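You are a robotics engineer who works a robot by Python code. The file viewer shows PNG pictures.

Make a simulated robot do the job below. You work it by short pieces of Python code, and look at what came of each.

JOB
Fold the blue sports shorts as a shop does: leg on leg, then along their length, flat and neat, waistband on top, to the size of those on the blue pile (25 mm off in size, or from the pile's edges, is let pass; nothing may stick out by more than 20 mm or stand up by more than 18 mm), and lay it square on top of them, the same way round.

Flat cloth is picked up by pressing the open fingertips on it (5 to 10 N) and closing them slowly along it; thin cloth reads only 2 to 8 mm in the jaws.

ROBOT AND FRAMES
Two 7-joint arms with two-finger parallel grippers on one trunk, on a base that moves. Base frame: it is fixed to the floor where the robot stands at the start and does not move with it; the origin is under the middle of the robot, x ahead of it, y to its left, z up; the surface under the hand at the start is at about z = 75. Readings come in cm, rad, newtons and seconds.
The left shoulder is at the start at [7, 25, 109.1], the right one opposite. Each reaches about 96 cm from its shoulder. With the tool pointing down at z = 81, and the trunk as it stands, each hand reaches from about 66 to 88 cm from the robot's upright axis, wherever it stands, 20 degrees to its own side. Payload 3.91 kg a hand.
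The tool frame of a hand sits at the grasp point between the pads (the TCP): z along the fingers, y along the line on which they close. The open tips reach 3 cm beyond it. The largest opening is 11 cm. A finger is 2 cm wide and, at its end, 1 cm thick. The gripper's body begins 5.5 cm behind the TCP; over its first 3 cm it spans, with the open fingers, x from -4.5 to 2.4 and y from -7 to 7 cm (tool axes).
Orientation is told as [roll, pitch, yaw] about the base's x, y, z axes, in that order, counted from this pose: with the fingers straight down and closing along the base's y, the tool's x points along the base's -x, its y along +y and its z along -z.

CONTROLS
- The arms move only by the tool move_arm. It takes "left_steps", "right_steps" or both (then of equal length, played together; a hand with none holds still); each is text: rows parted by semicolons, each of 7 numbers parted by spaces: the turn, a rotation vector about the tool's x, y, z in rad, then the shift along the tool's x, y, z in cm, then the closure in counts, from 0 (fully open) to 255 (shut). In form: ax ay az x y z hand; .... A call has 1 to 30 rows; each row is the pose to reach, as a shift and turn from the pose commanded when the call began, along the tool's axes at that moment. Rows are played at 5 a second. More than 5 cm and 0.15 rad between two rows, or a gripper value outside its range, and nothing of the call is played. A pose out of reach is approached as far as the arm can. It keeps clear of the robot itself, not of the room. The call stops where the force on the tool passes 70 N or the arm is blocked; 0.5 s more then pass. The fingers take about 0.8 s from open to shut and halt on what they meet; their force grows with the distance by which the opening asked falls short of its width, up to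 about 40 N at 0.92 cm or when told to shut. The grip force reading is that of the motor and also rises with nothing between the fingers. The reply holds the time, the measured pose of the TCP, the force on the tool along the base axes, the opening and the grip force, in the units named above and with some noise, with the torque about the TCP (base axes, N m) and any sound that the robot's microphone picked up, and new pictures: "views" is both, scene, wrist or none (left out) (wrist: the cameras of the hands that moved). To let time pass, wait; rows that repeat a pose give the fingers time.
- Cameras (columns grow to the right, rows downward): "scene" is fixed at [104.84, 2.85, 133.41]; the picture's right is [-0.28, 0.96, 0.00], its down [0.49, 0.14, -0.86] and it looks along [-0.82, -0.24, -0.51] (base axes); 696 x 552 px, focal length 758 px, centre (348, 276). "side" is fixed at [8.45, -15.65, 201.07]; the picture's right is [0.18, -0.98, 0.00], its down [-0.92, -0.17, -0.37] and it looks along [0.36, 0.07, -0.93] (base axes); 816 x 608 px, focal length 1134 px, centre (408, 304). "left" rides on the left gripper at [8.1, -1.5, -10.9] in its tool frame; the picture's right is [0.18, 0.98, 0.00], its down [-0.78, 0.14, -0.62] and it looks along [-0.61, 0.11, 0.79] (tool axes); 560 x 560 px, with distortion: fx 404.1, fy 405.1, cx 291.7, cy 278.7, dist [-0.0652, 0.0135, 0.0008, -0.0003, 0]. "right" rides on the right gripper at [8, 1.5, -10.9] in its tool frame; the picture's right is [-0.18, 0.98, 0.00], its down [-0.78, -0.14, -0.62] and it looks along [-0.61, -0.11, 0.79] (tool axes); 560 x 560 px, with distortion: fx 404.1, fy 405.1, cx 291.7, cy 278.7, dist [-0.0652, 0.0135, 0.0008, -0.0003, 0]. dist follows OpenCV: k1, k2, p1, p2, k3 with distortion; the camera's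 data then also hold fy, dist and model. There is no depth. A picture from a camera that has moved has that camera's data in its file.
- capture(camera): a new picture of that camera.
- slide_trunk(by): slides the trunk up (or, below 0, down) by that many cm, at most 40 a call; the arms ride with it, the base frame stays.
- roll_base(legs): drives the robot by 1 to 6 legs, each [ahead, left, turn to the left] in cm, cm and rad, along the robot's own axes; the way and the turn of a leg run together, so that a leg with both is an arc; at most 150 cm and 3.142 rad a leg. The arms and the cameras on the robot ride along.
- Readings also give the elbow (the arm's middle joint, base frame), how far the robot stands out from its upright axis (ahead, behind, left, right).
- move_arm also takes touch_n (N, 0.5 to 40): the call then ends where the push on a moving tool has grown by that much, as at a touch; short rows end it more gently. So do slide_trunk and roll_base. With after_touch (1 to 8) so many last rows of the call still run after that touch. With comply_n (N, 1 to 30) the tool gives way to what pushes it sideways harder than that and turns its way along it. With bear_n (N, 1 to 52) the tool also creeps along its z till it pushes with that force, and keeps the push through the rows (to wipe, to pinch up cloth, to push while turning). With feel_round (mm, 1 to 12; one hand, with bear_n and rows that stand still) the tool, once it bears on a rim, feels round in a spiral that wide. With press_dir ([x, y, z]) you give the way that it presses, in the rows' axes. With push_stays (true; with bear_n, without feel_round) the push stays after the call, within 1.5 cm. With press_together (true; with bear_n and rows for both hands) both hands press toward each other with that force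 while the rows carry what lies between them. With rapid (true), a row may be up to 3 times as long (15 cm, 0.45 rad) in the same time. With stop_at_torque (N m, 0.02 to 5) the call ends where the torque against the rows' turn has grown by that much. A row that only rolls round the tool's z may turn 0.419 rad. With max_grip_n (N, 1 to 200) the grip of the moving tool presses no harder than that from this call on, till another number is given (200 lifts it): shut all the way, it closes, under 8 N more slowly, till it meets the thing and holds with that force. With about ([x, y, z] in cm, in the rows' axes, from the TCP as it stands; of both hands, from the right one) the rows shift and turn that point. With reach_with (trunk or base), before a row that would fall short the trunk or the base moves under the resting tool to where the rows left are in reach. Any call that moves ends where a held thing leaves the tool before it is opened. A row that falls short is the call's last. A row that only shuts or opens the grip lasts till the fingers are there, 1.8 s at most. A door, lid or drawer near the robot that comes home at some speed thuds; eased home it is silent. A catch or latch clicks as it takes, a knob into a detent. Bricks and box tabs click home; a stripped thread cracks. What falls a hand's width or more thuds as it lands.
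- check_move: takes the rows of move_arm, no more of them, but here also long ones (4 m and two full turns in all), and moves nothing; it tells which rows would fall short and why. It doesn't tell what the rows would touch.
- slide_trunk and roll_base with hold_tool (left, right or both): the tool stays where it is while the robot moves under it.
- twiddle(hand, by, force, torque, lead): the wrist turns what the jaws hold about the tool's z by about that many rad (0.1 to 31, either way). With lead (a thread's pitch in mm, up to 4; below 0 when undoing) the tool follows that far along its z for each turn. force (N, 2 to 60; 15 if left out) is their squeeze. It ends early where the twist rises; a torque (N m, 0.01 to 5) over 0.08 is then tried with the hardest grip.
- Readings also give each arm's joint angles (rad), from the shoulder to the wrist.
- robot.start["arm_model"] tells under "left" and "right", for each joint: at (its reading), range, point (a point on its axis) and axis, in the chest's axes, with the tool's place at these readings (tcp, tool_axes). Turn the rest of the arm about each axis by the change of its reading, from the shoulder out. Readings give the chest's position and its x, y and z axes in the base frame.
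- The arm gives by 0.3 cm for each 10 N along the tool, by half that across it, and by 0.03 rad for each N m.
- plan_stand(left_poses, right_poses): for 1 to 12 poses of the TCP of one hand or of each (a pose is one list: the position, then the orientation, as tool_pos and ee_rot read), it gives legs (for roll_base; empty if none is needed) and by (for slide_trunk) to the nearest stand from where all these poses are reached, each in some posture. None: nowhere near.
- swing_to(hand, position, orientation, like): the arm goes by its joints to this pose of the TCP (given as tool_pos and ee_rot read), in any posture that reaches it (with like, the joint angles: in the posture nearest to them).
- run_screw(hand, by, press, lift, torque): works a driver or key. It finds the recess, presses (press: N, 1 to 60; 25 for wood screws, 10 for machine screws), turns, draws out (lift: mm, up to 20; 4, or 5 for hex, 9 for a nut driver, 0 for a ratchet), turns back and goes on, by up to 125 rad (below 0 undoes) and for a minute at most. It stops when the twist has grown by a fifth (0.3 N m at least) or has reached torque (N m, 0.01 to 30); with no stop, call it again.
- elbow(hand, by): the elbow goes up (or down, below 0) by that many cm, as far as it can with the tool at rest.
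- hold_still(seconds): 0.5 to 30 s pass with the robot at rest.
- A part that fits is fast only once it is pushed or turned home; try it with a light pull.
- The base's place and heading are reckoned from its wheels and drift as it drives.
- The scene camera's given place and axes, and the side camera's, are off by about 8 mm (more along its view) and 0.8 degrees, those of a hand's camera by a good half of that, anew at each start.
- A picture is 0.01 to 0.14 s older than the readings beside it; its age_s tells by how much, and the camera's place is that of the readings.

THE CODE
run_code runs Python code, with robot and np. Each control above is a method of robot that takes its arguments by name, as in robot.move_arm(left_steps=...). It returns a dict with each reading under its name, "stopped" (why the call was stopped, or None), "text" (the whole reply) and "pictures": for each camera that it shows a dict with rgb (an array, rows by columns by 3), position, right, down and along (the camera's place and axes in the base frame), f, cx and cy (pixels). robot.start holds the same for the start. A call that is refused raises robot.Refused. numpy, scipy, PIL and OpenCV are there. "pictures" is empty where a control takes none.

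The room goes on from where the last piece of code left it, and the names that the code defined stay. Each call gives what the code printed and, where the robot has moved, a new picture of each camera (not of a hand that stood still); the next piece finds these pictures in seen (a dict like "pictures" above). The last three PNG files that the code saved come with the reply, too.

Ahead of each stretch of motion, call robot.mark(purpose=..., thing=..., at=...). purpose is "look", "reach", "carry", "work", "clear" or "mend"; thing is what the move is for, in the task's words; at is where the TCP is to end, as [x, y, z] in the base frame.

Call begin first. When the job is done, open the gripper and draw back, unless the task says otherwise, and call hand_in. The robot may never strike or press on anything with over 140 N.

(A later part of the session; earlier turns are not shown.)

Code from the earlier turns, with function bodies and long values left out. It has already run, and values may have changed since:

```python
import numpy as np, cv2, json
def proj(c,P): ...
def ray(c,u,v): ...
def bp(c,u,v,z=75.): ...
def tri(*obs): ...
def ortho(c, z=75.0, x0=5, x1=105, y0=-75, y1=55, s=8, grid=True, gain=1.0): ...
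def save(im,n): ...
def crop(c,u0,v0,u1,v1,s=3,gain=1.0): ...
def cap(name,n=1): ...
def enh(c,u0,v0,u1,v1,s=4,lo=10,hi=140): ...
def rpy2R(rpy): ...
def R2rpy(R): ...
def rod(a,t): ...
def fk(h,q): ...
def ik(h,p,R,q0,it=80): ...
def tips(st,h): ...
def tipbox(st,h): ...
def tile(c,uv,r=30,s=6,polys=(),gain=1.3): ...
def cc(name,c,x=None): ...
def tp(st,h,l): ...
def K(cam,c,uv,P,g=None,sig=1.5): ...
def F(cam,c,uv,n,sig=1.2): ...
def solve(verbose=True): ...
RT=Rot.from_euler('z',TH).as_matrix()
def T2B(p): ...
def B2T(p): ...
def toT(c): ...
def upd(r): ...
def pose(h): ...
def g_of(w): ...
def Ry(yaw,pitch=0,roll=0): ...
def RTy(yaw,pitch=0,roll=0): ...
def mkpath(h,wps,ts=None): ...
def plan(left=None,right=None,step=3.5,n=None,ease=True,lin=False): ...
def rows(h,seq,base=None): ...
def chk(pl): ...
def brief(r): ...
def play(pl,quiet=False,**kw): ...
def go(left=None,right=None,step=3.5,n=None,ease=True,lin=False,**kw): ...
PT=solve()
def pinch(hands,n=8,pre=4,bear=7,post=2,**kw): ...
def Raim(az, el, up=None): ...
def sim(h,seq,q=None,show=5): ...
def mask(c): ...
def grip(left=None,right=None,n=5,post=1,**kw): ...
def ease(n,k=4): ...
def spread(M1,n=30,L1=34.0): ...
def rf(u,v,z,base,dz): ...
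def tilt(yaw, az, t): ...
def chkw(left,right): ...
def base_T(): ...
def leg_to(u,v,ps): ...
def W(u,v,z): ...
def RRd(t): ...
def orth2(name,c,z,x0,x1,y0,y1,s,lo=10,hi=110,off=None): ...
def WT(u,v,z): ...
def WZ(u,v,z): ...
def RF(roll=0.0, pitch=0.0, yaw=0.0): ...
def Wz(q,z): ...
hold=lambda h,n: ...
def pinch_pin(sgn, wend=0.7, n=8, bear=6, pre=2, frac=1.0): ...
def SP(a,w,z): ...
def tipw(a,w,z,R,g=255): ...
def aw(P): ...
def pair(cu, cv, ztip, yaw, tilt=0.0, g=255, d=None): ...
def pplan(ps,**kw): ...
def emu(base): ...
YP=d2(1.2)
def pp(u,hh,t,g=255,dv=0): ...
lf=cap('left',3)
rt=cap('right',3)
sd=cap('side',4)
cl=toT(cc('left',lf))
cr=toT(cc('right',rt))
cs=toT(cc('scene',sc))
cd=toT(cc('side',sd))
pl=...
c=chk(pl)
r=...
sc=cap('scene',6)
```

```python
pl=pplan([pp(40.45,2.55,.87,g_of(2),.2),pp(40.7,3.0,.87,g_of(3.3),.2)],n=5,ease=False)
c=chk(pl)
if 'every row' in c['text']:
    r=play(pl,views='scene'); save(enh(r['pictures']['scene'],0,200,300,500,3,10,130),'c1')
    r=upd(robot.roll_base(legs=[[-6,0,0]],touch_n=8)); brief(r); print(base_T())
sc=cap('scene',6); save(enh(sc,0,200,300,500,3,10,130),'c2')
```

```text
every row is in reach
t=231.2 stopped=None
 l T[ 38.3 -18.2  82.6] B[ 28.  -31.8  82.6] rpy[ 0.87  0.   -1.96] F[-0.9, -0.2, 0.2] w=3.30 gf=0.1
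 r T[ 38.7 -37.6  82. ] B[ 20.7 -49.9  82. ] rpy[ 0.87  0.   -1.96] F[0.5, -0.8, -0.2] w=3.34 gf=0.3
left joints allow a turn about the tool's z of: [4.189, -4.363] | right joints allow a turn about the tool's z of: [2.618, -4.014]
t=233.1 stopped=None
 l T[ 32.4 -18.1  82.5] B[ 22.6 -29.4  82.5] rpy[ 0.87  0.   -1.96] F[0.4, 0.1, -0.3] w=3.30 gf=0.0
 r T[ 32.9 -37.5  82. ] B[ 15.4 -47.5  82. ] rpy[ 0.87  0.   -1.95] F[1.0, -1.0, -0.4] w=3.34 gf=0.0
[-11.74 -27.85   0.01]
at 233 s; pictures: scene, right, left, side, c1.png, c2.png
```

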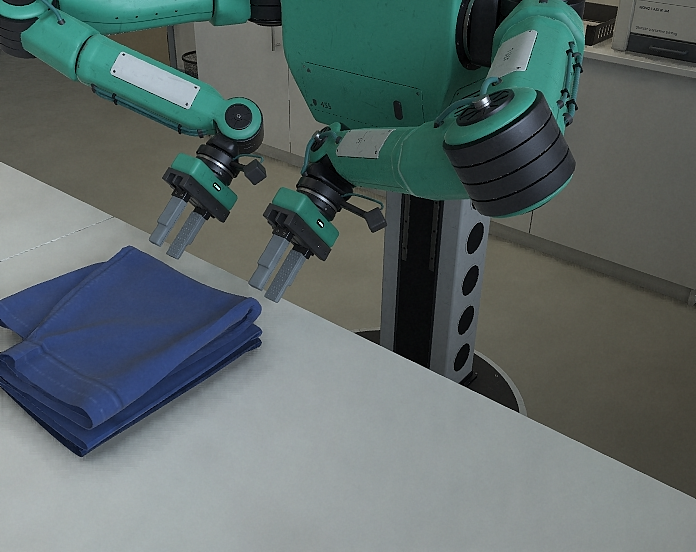

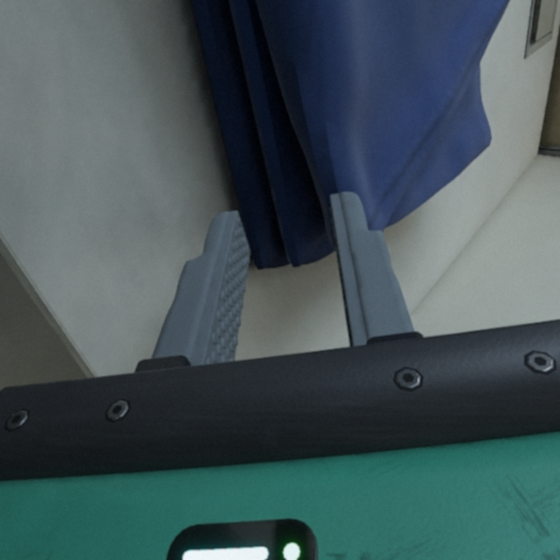

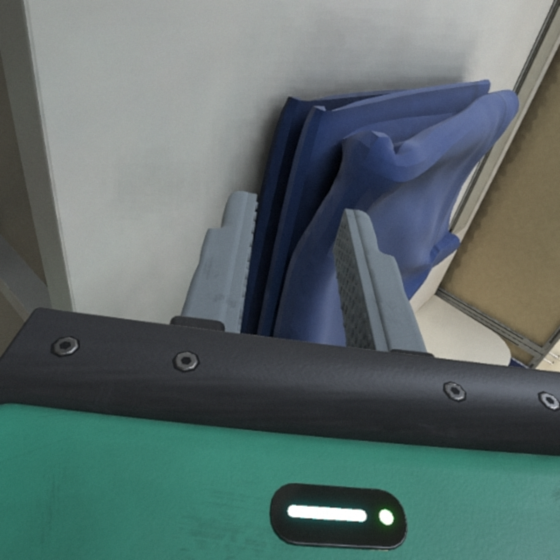

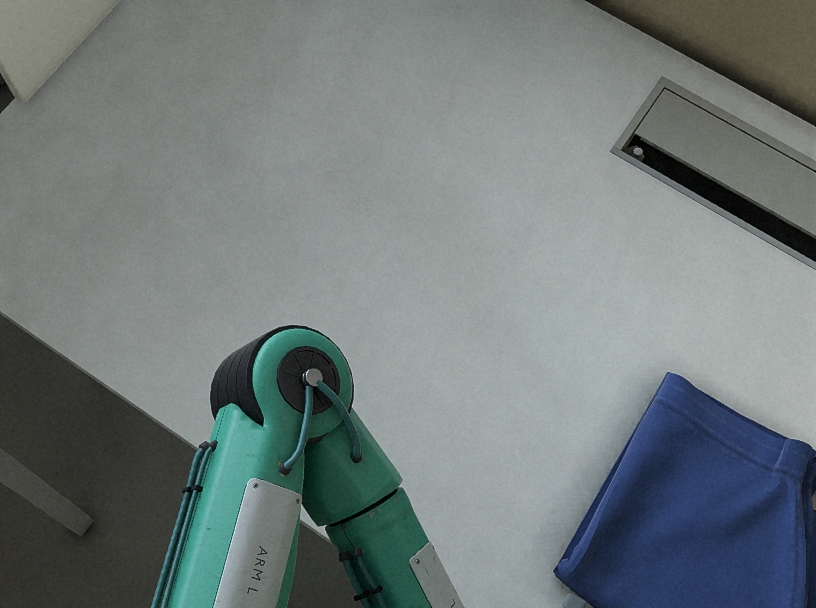

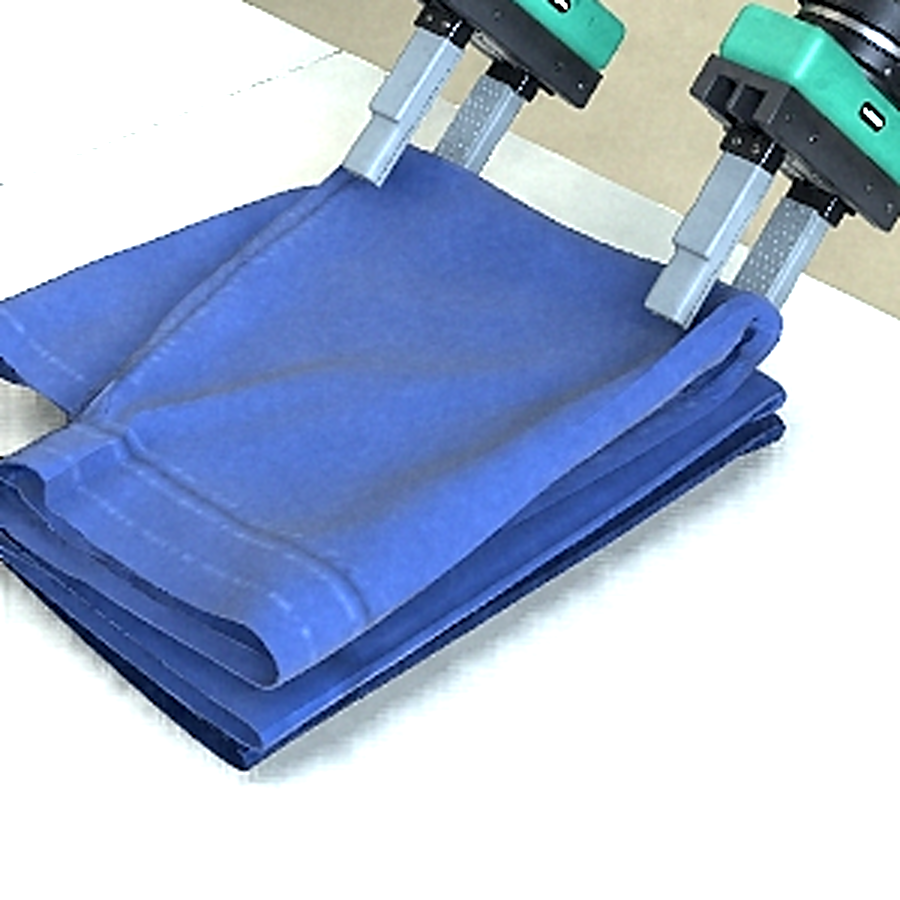

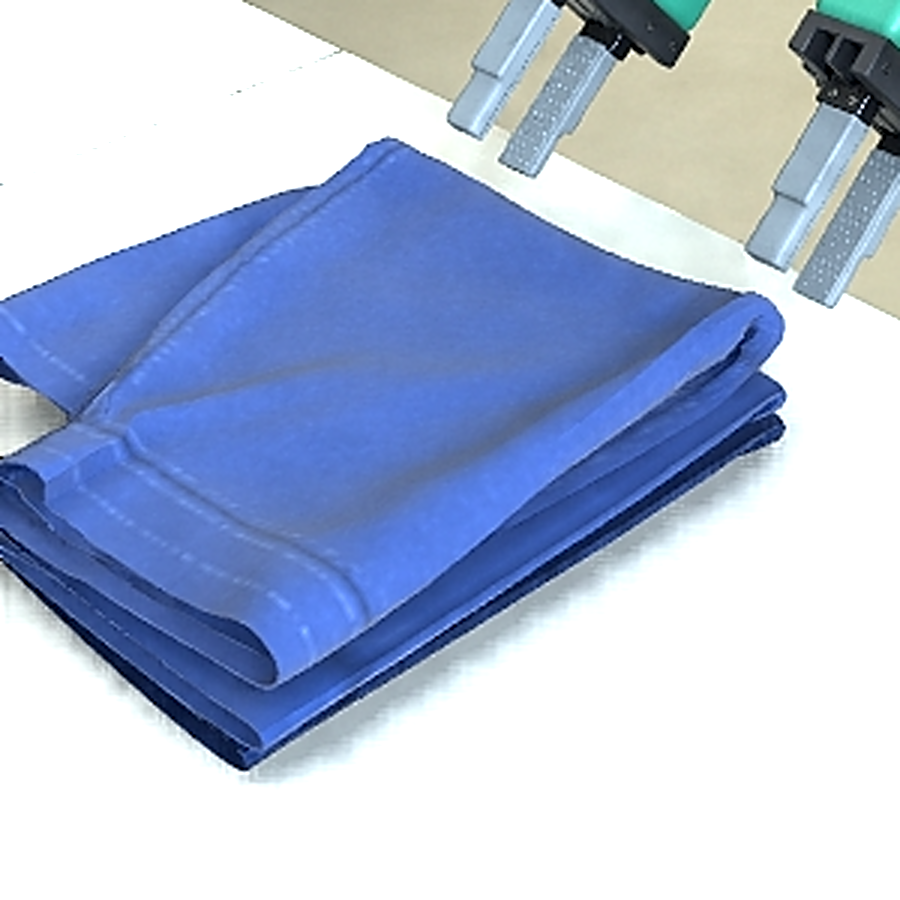

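```python
sc=cap('scene',12); sd=cap('side',12); lf=cap('left',6); rt=cap('right',6)
def gridcrop(c,u0,v0,u1,v1,s,lo=10,hi=130,st=20):
    im=np.ascontiguousarray(enh(c,u0,v0,u1,v1,s,lo,hi))
    for u in range((u0+st-1)//st*st,u1,st):
        x=int((u-u0+.5)*s); cv2.line(im,(x,0),(x,8),(255,0,0),1); cv2.putText(im,str(u),(x+2,20),0,.4,(255,0,0),1)
        for v in range((v0+st-1)//st*st,v1,st): cv2.circle(im,(x,int((v-v0+.5)*s)),1,(255,255,0),-1)
    for v in range((v0+st-1)//st*st,v1,st):
        y=int((v-v0+.5)*s); cv2.putText(im,str(v),(0,y+4),0,.4,(255,0,0),1)
    return im
save(gridcrop(sc,0,235,280,465,4.5),'c1'); save(gridcrop(sd,545,360,816,608,4.5),'c2'); save(gridcrop(lf,250,60,540,350,4,10,170),'c3')
```

```text
at 233 s; pictures: c1.png, c2.png, c3.png
```

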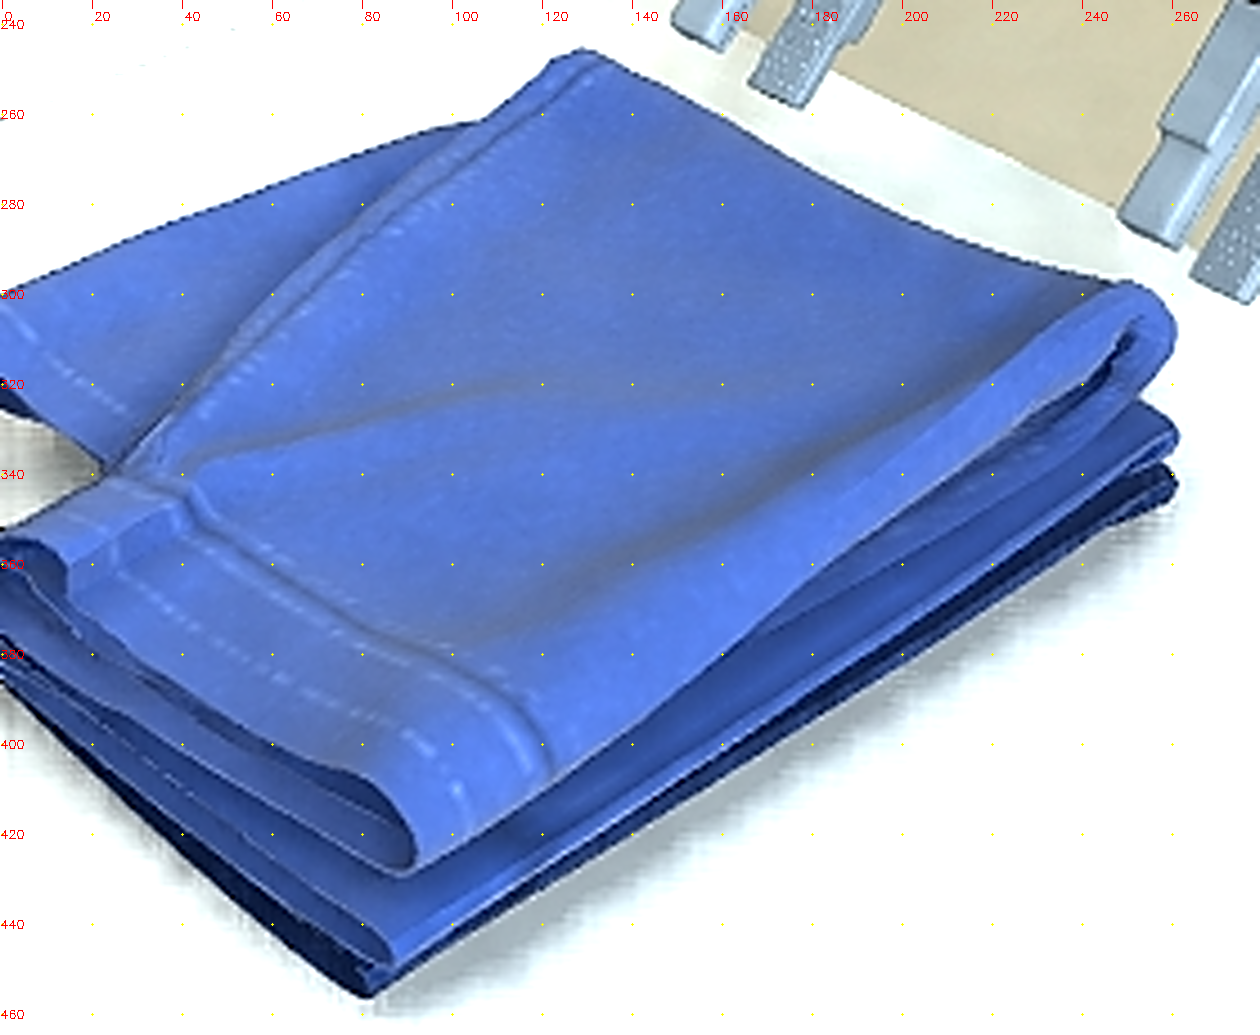

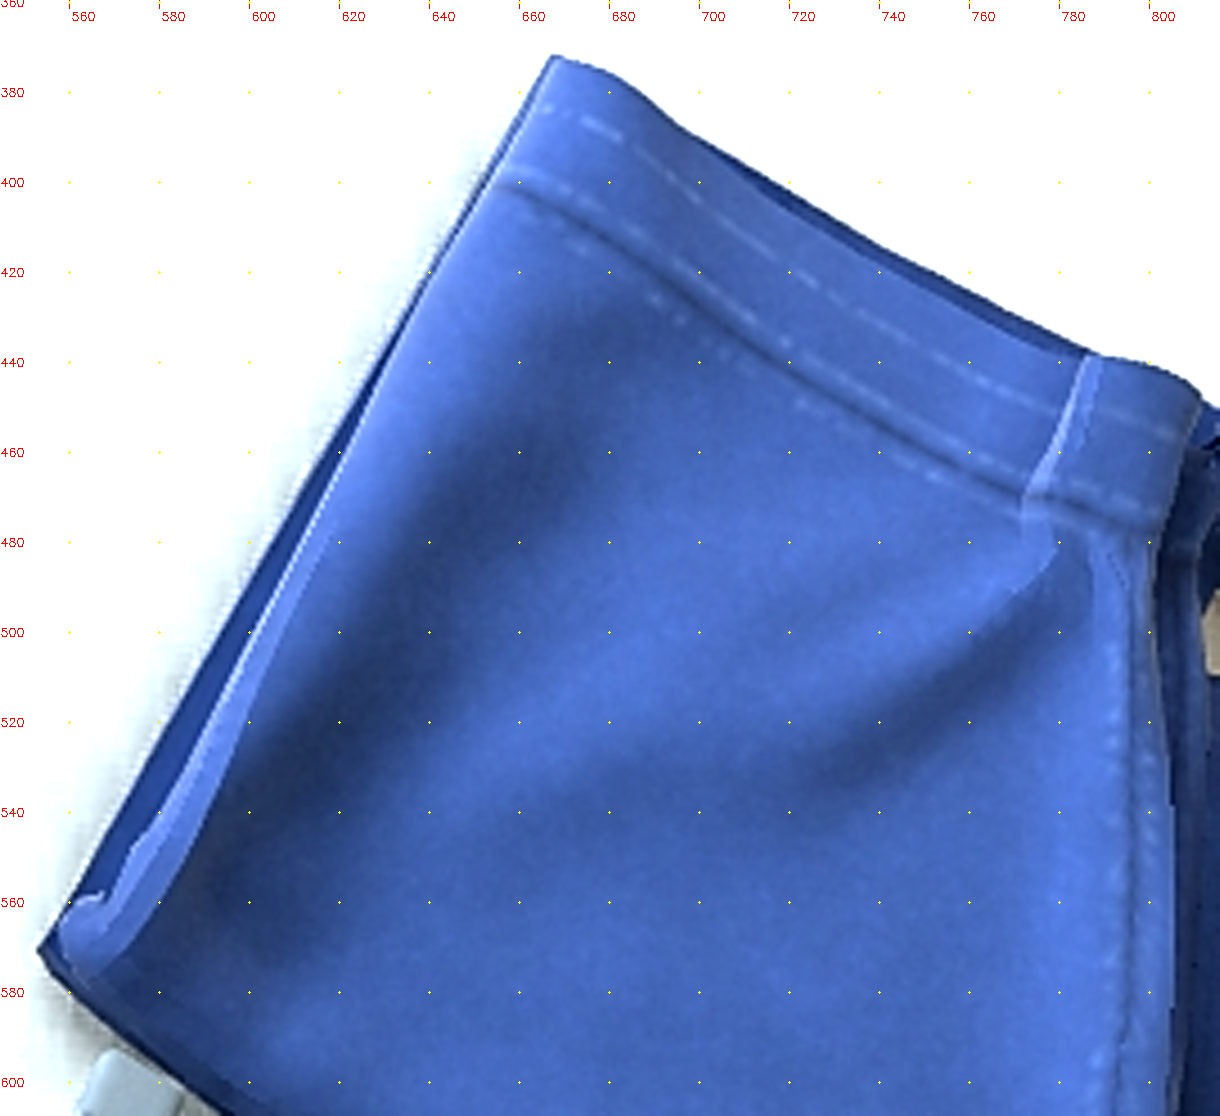

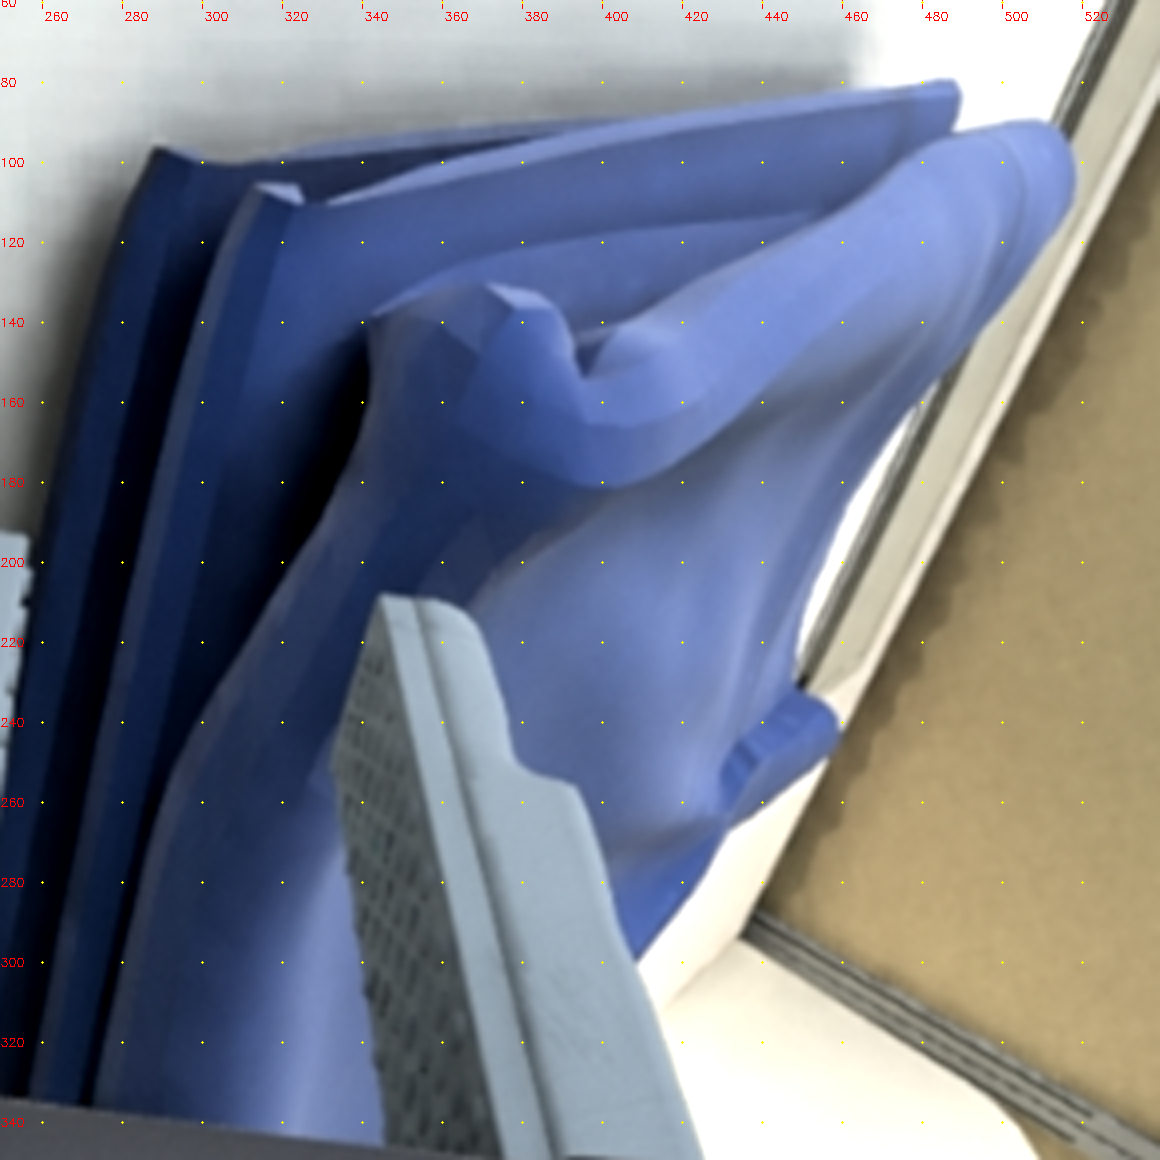

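```python
cs=toT(cc('scene',sc)); cd=toT(cc('side',sd)); cl=toT(cc('left',lf)); cr=toT(cc('right',rt))
def dens(P,n=400):
    P=np.array(P,float); t=np.r_[0,np.cumsum(np.linalg.norm(np.diff(P,axis=0),axis=1))]; s=np.linspace(0,t[-1],n)
    return np.stack([np.interp(s,t,P[:,j]) for j in range(2)],1)
def curve3d(ca,A_,cb,B_,zr=(76,85)):
    B_=dens(B_); out=[]
    for uv in A_:
        zs=np.linspace(*zr,181); d=ray(ca,*uv); Ps=ca['position']+((zs-ca['position'][2])/d[2])[:,None]*d
        q=proj(cb,Ps); e=np.linalg.norm(q[:,None]-B_[None],axis=2).min(1); i=e.argmin(); out.append(np.r_[Ps[i],e[i]])
    return np.array(out)
print('band seam\n',curve3d(cd,[(656,401),(668,406),(680,413),(700,428),(720,442),(745,457),(770,470),(777,470),(785,474),(797,477)],cs,[(122,407),(120,399),(113,391),(100,383),(80,374),(60,362),(42,350),(40,345),(33,342),(24,340)]))
print('band top edge\n',curve3d(cd,[(668,372),(676,374),(684,379),(695,388),(715,403),(740,418),(765,431),(783,440),(789,438.5),(798,439),(806,442)],cs,[(91,426),(91,418),(87,411),(80,406.5),(65,402),(45,389),(28,377),(15,367),(14,360),(10,355),(3,353.5),(0,354)]))
print('side seam\n',curve3d(cd,[(792,490),(795,505),(796,530),(796,555),(795,580),(793,600)],cs,[(30,340),(40,328),(55,312),(72,296),(90,279),(110,264),(130,250)]))
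print('left ridge\n',curve3d(cd,[(570,572),(580,563),(592,540),(603,512),(620,475),(640,440)],cs,[(252,298),(240,301),(228,311),(205,328),(180,346),(150,365),(120,385)]))
for a,b in (((250,297),(400,181)),((261,309),(369,130)),((253,306),(394,153))):
    print(tri((cs,*a),(cl,*b)))
print('NR',tri((cs,129,245.5),(cr,383,229)))
print('pile by L', tri((cs,261.5,330.5),(cl,312,106)),B2T(PT['pNL']))
```

```text
band seam
 [[ 59.81 -14.64  80.45   0.15]
 [ 59.87 -16.    80.9    0.21]
 [ 59.9  -17.48  80.9    0.17]
 [ 59.84 -20.15  80.3    0.18]
 [ 59.81 -22.75  79.9    0.13]
 [ 59.89 -25.81  79.75   0.08]
 [ 60.05 -28.72  79.9    0.19]
 [ 60.16 -29.23  80.7    0.05]
 [ 60.26 -30.15  80.65   0.07]
 [ 60.69 -31.37  80.65   0.22]]
band top edge
 [[ 63.83 -14.15  79.65   0.04]
 [ 63.56 -14.96  81.     0.15]
 [ 63.56 -15.98  80.95   0.18]
 [ 63.54 -17.52  80.4    0.05]
 [ 63.52 -20.23  79.7    0.07]
 [ 63.59 -23.35  79.55   0.2 ]
 [ 63.71 -26.3   79.75   0.12]
 [ 63.81 -28.38  79.95   0.15]
 [ 63.79 -28.66  81.25   0.19]
 [ 64.15 -29.45  81.55   0.18]
 [ 64.44 -30.36  81.3    1.45]]
side seam
 [[ 59.04 -31.52  80.85   0.07]
 [ 57.89 -32.57  80.5    0.11]
 [ 55.57 -33.86  80.45   0.18]
 [ 53.23 -35.04  80.4    0.07]
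 [ 50.83 -36.09  80.45   0.06]
 [ 48.83 -36.78  80.65   0.  ]]
left ridge
 [[ 38.27 -16.11  81.95   0.81]
 [ 39.6  -16.5   82.1    0.18]
 [ 42.37 -16.36  81.9    0.12]
 [ 45.51 -15.85  82.     0.09]
 [ 49.96 -15.38  81.9    0.16]
 [ 54.53 -15.29  81.75   0.19]]
(array([ 38.63, -16.34,  82.35]), [np.float64(0.15), np.float64(0.15)])
(array([ 38.09, -14.89,  80.7 ]), [np.float64(0.04), np.float64(0.04)])
(array([ 39.01, -15.49,  81.54]), [np.float64(0.15), np.float64(0.15)])
NR (array([ 39.52, -39.69,  81.69]), [np.float64(0.2), np.float64(0.2)])
pile by L (array([ 38.27, -14.87,  77.55]), [np.float64(0.02), np.float64(0.02)]) [ 38.3  -14.68  77.62]
at 233 s; pictures: none, as the robot has not moved
```

```python
RV=RTy(YP-np.pi/2)
OFF=np.array([-.2,-.5,0])
robot.mark(purpose='work',thing='folded blue sports shorts: smooth the raised edges flat',at=list(np.round(WT(41.2,-39.5,82),1)))
Rm=RT@rod(np.array([0,1.,0]),-.45)@Ry(YP-np.pi/2)
pl=plan(left=[(WT(35,-17.8,88),Rm,g_of(4.5)),(WT(43.3,-18.3,88),RV,g_of(5.5))],
        right=[(WT(35,-37.2,87.5),Rm,g_of(2.5)),(WT(41.3,-37.3,87.5),RV,g_of(1.5))],step=2.8)
c=chk(pl)
if 'every row' in c['text']: r=play(pl)
lf=cap('left',5); rt=cap('right',5)
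save(np.hstack([orth2('left',lf,80.5,32,60,-28,-8,28,10,150),orth2('right',rt,80,32,60,-50,-30,28,10,150)]),'c1')
```

```text
every row is in reach
t=236.0 stopped=None
 l T[ 43.1 -18.8  88.1] B[ 32.1 -34.3  88.1] rpy[ 0.   -0.   -1.96] F[-0.3, 0.2, 0.2] w=5.30 gf=0.1
 r T[ 41.  -37.8  87.6] B[ 22.7 -50.9  87.6] rpy[ 0.   -0.   -1.96] F[0.4, -0.3, -0.5] w=1.54 gf=0.0
left joints allow a turn about the tool's z of: [2.618, -3.316] | right joints allow a turn about the tool's z of: [3.316, -2.618]
at 236 s; pictures: scene, right, left, side, c1.png
```

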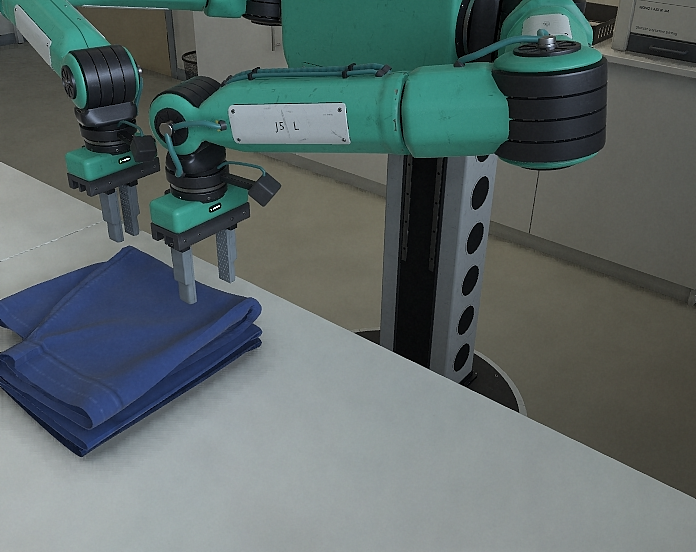

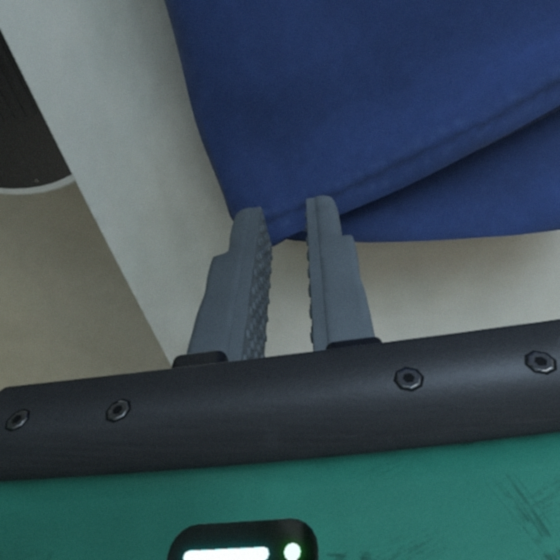

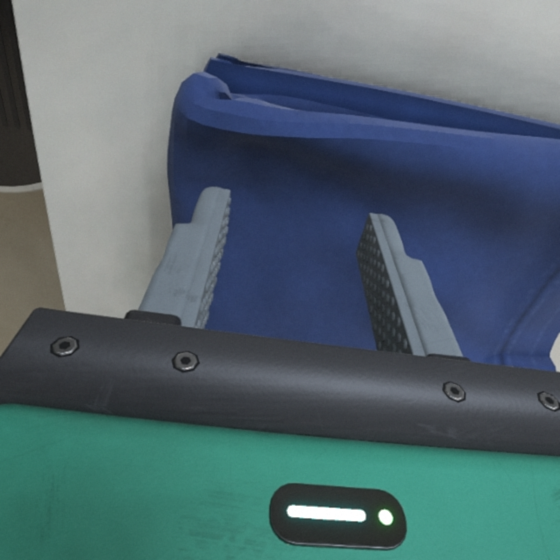

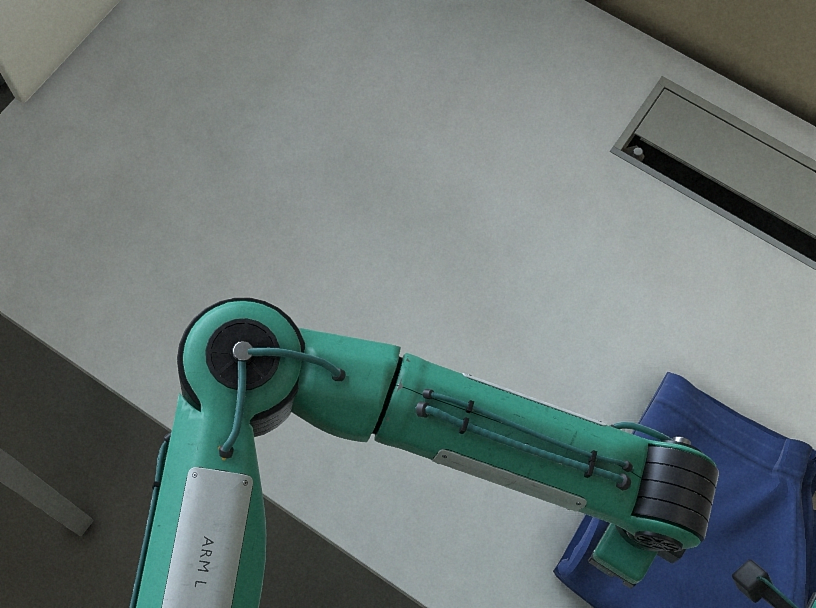

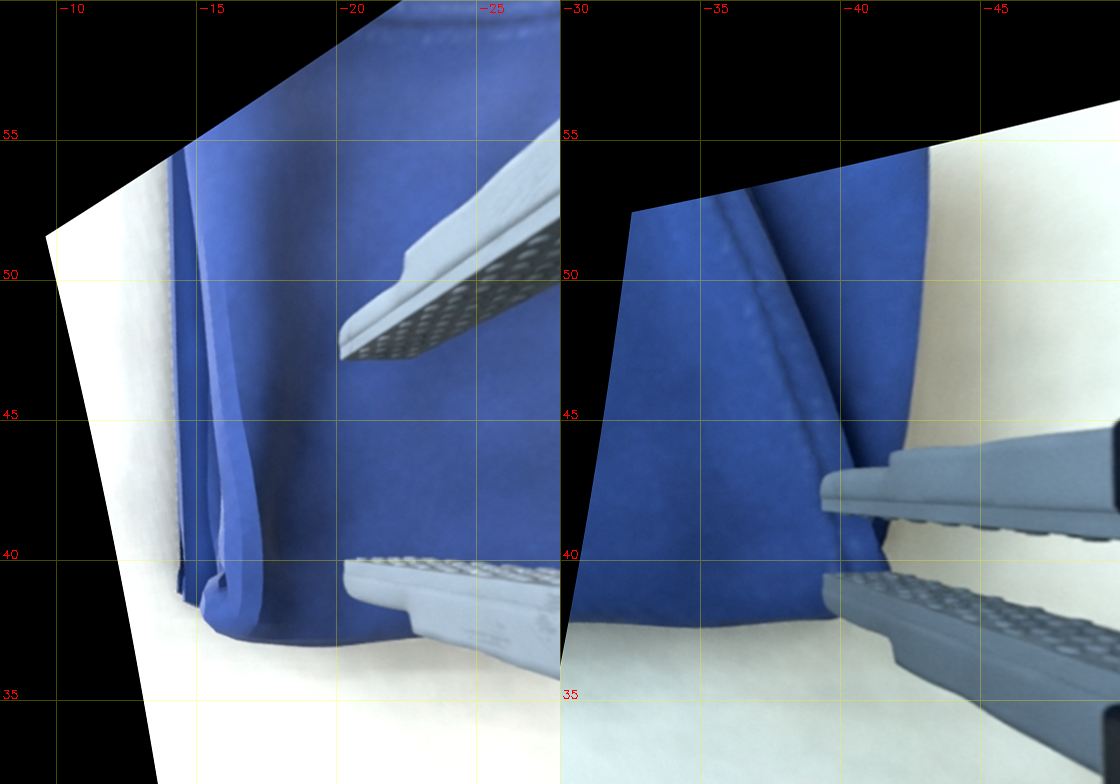

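```python
gl=g_of(4.5); gr=g_of(1.5)
r=go(left=[(W(42.4,-18.9,85),RV,gl),(W(42.3,-18.5,83.4),RV,gl),(W(42.3,-17.4,83.1),RV,gl),(W(42.3,-16.0,83.1),RV,gl)],
     right=[(W(40.5,-37.6,84.5),RV,gr),(W(40.3,-37.9,82.9),RV,gr),(W(40.3,-38.8,82.7),RV,gr),(W(40.3,-39.7,82.7),RV,gr)],step=1.0,views='both')
save(enh(r['pictures']['scene'],0,200,300,500,3,10,130),'c1')
r=upd(robot.move_arm(left_steps=hold('left',10),right_steps=hold('right',10),bear_n=10)); brief(r)
```

```text
t=238.2 stopped=None
 l T[ 42.3 -16.   83.1] B[ 32.5 -31.5  83.1] rpy[ 0.   -0.   -1.96] F[0.2, -1.9, 2.0] w=4.49 gf=0.1
 r T[ 40.4 -39.8  82.7] B[ 21.4 -52.5  82.7] rpy[ 0.    0.   -1.96] F[0.9, -0.2, -0.1] w=1.54 gf=0.1
left joints allow a turn about the tool's z of: [2.618, -3.316] | right joints allow a turn about the tool's z of: [3.316, -2.618]
t=240.7 stopped=None
 l T[ 42.3 -16.   82.7] B[ 32.5 -31.5  82.7] rpy[-0.   -0.   -1.96] F[0.2, -1.2, 9.5] w=4.48 gf=0.0
 r T[ 40.4 -39.7  81.8] B[ 21.4 -52.4  81.8] rpy[ 0.    0.   -1.96] F[-0.7, 0.1, 9.0] w=1.54 gf=0.0
left joints allow a turn about the tool's z of: [2.618, -3.316] | right joints allow a turn about the tool's z of: [3.316, -2.618]
at 241 s; pictures: scene, right, left, side, c1.png
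```

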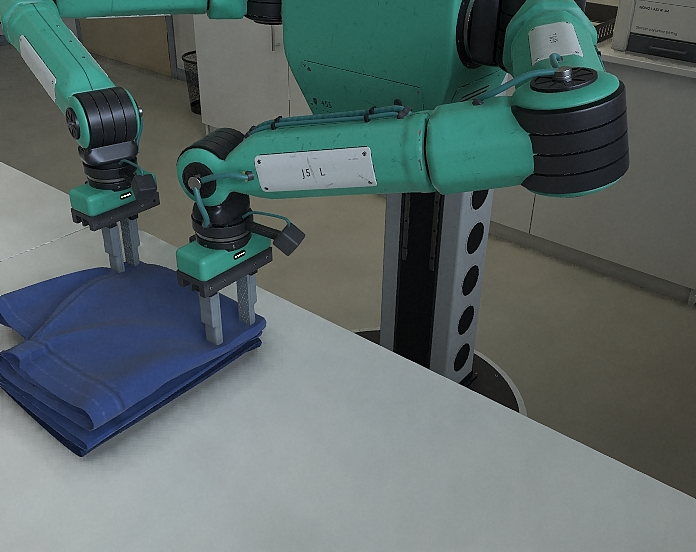

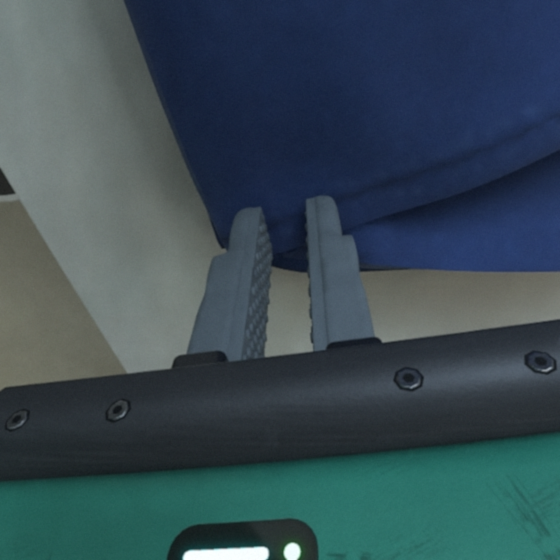

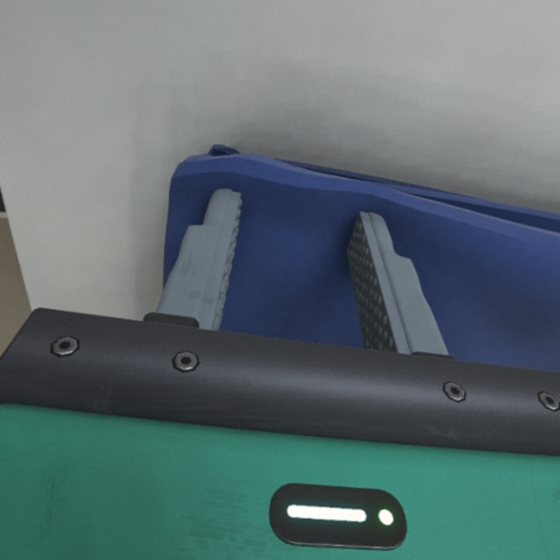

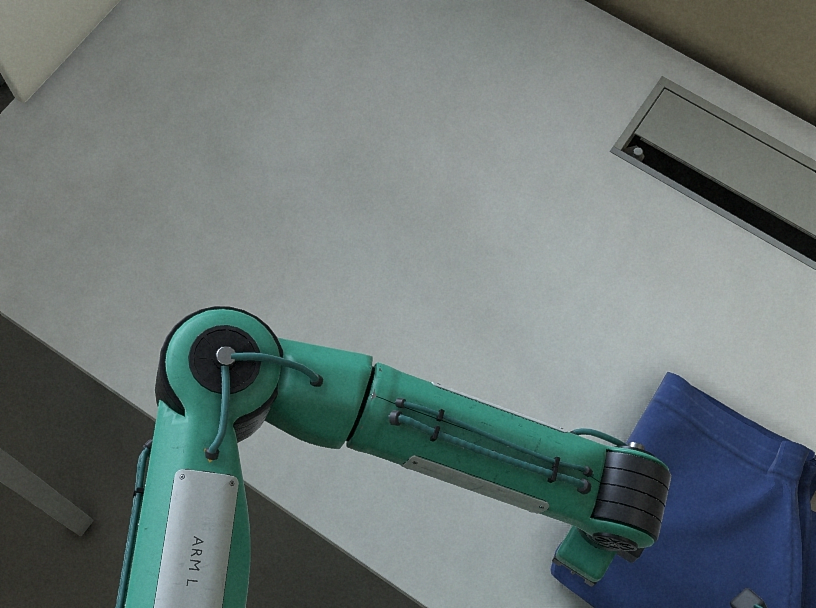

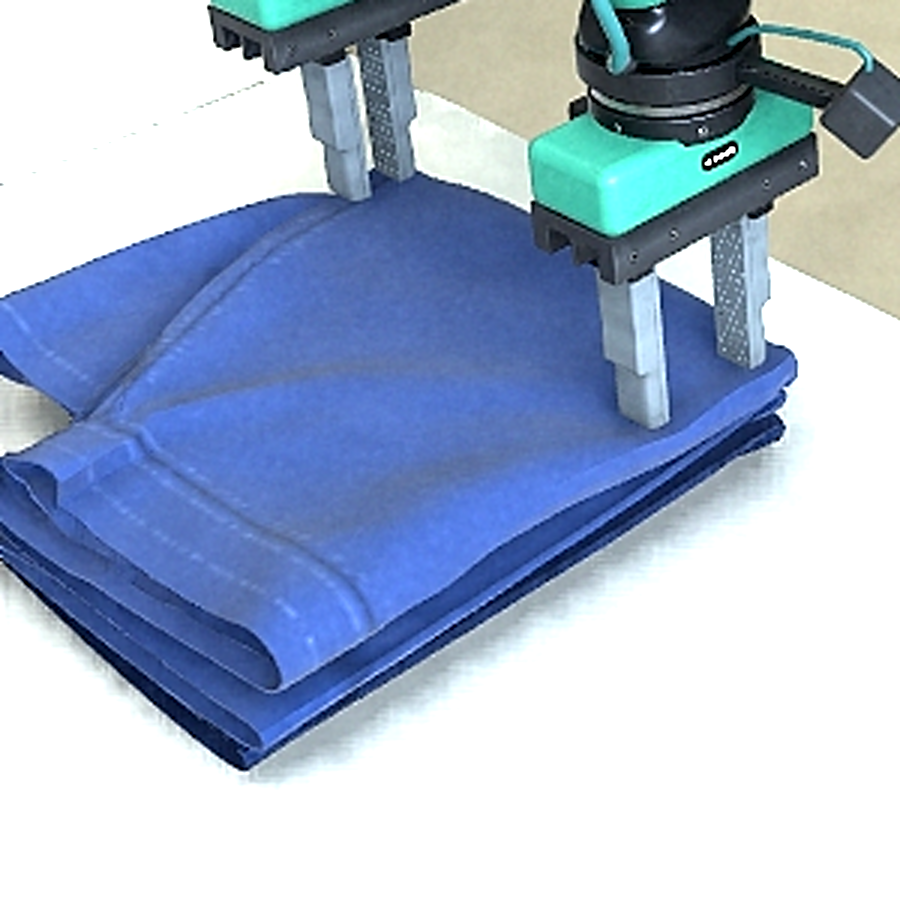

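```python
pL,_=pose('left'); pR,_=pose('right')
robot.mark(purpose='reach',thing='waistband of the folded blue sports shorts: flatten its corner',at=list(np.round(WT(62,-29,84),1)))
RLt=RT@rod(np.array([1.,0,0]),-.2)@Ry(YP-np.pi/2)     # fingers lean to the right
RRt=RT@rod(np.array([1.,0,0]),.2)@Ry(YP-np.pi/2)      # fingers lean to the left
pl=plan(left=[(pL+[0,0,2.5],RV,gl),(W(45,-15,88.5),RV,gl),(W(56,-13,90),RLt,gl)],
        right=[(pR+[0,0,3],RV,gr),(W(43,-39,88),RV,gr),(W(56,-35,89.5),RRt,255)],step=2.2)
c=chk(pl)
if 'every row' in c['text']: r=play(pl)
sc=cap('scene',8); sd=cap('side',8); lf=cap('left',5); rt=cap('right',5)
save(gridcrop(sc,0,235,280,465,4.5),'c1')
```

```text
every row is in reach
t=243.6 stopped=None
 l T[ 56.  -13.   89.6] B[ 46.3 -34.   89.6] rpy[-0.01 -0.2  -1.96] F[0.1, -0.1, -0.2] w=4.50 gf=0.0
 r T[ 56.  -34.9  89. ] B[ 37.7 -54.2  89. ] rpy[ 0.    0.2  -1.95] F[0.1, -0.9, -0.5] w=0.00 gf=31.0
left joints allow a turn about the tool's z of: [2.269, -4.014] | right joints allow a turn about the tool's z of: [4.014, -2.269]
at 244 s; pictures: scene, right, left, side, c1.png
```

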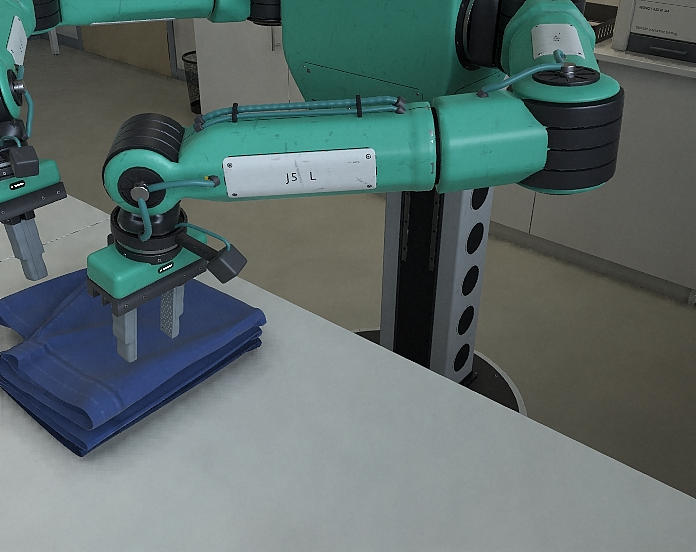

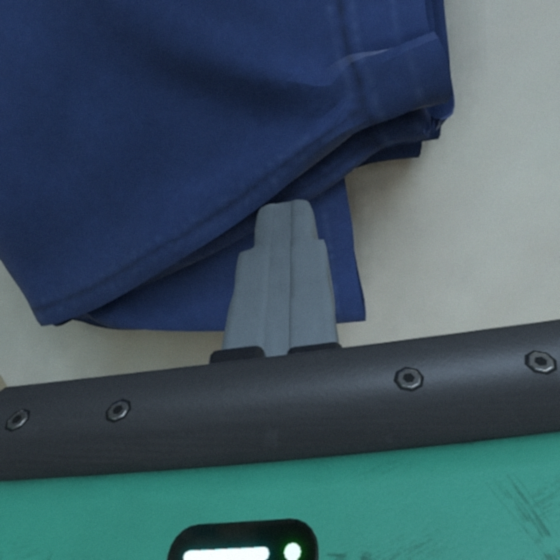

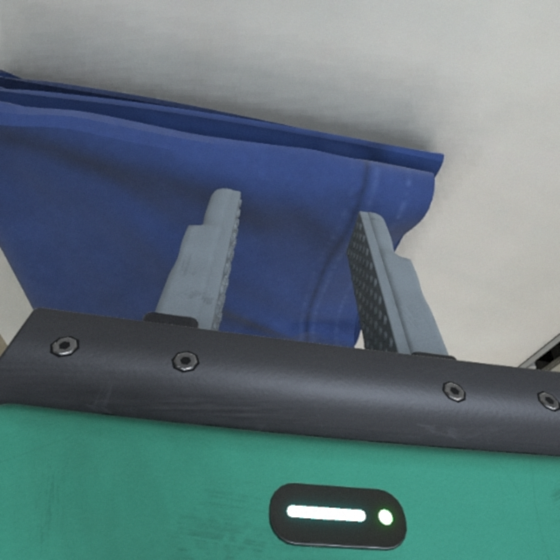

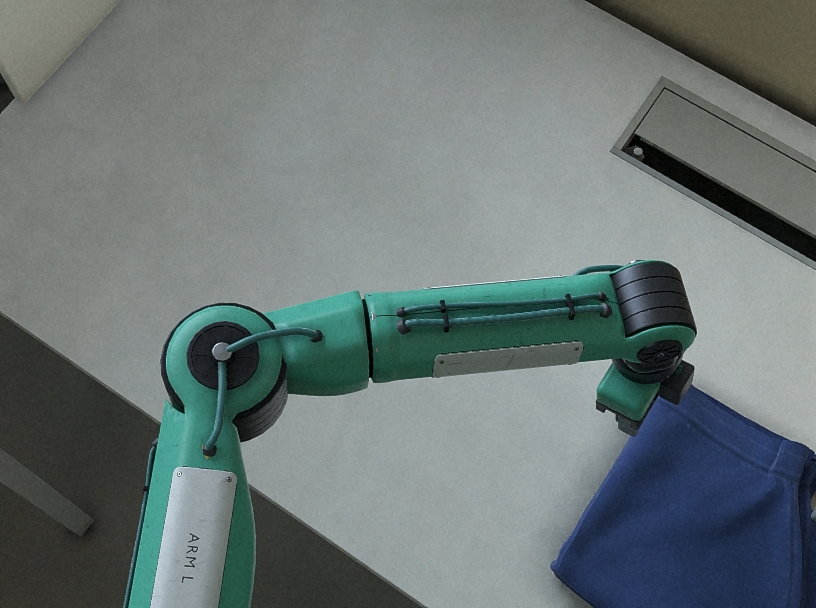

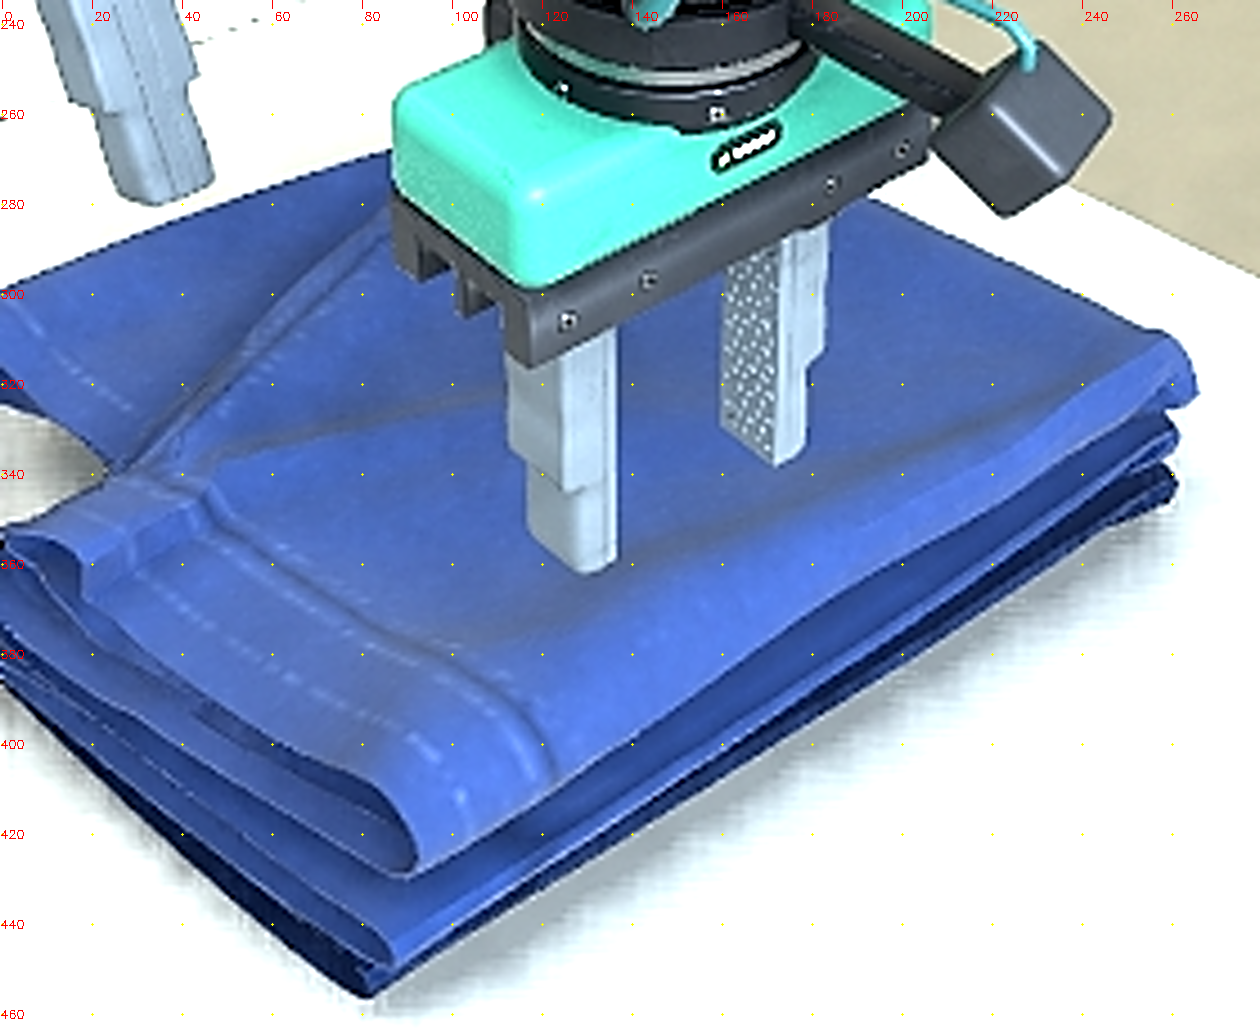

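```python
save(np.hstack([orth2('left',lf,81,44,70,-26,-8,28,10,150),orth2('right',rt,80.8,44,70,-46,-24,28,10,150)]),'c1')
cs=toT(cc('scene',sc)); cd=toT(cc('side',sd)); cr=toT(cc('right',rt))
print('bulb wall top',tri((cs,16,358),(cd,786,440)),bp(cr,435,33,80.9))
print('NL corner',tri((cs,256,308),(cd,563,572)),tri((cs,265,322),(cd,551,566)))
```

```text
bulb wall top (array([ 63.5 , -28.47,  81.1 ]), [np.float64(0.02), np.float64(0.02)]) [ 63.2  -28.67  80.9 ]
NL corner (array([ 38.19, -15.62,  80.62]), [np.float64(0.07), np.float64(0.07)]) (array([ 38.24, -14.21,  79.14]), [np.float64(0.04), np.float64(0.04)])
at 244 s; pictures: c1.png
```

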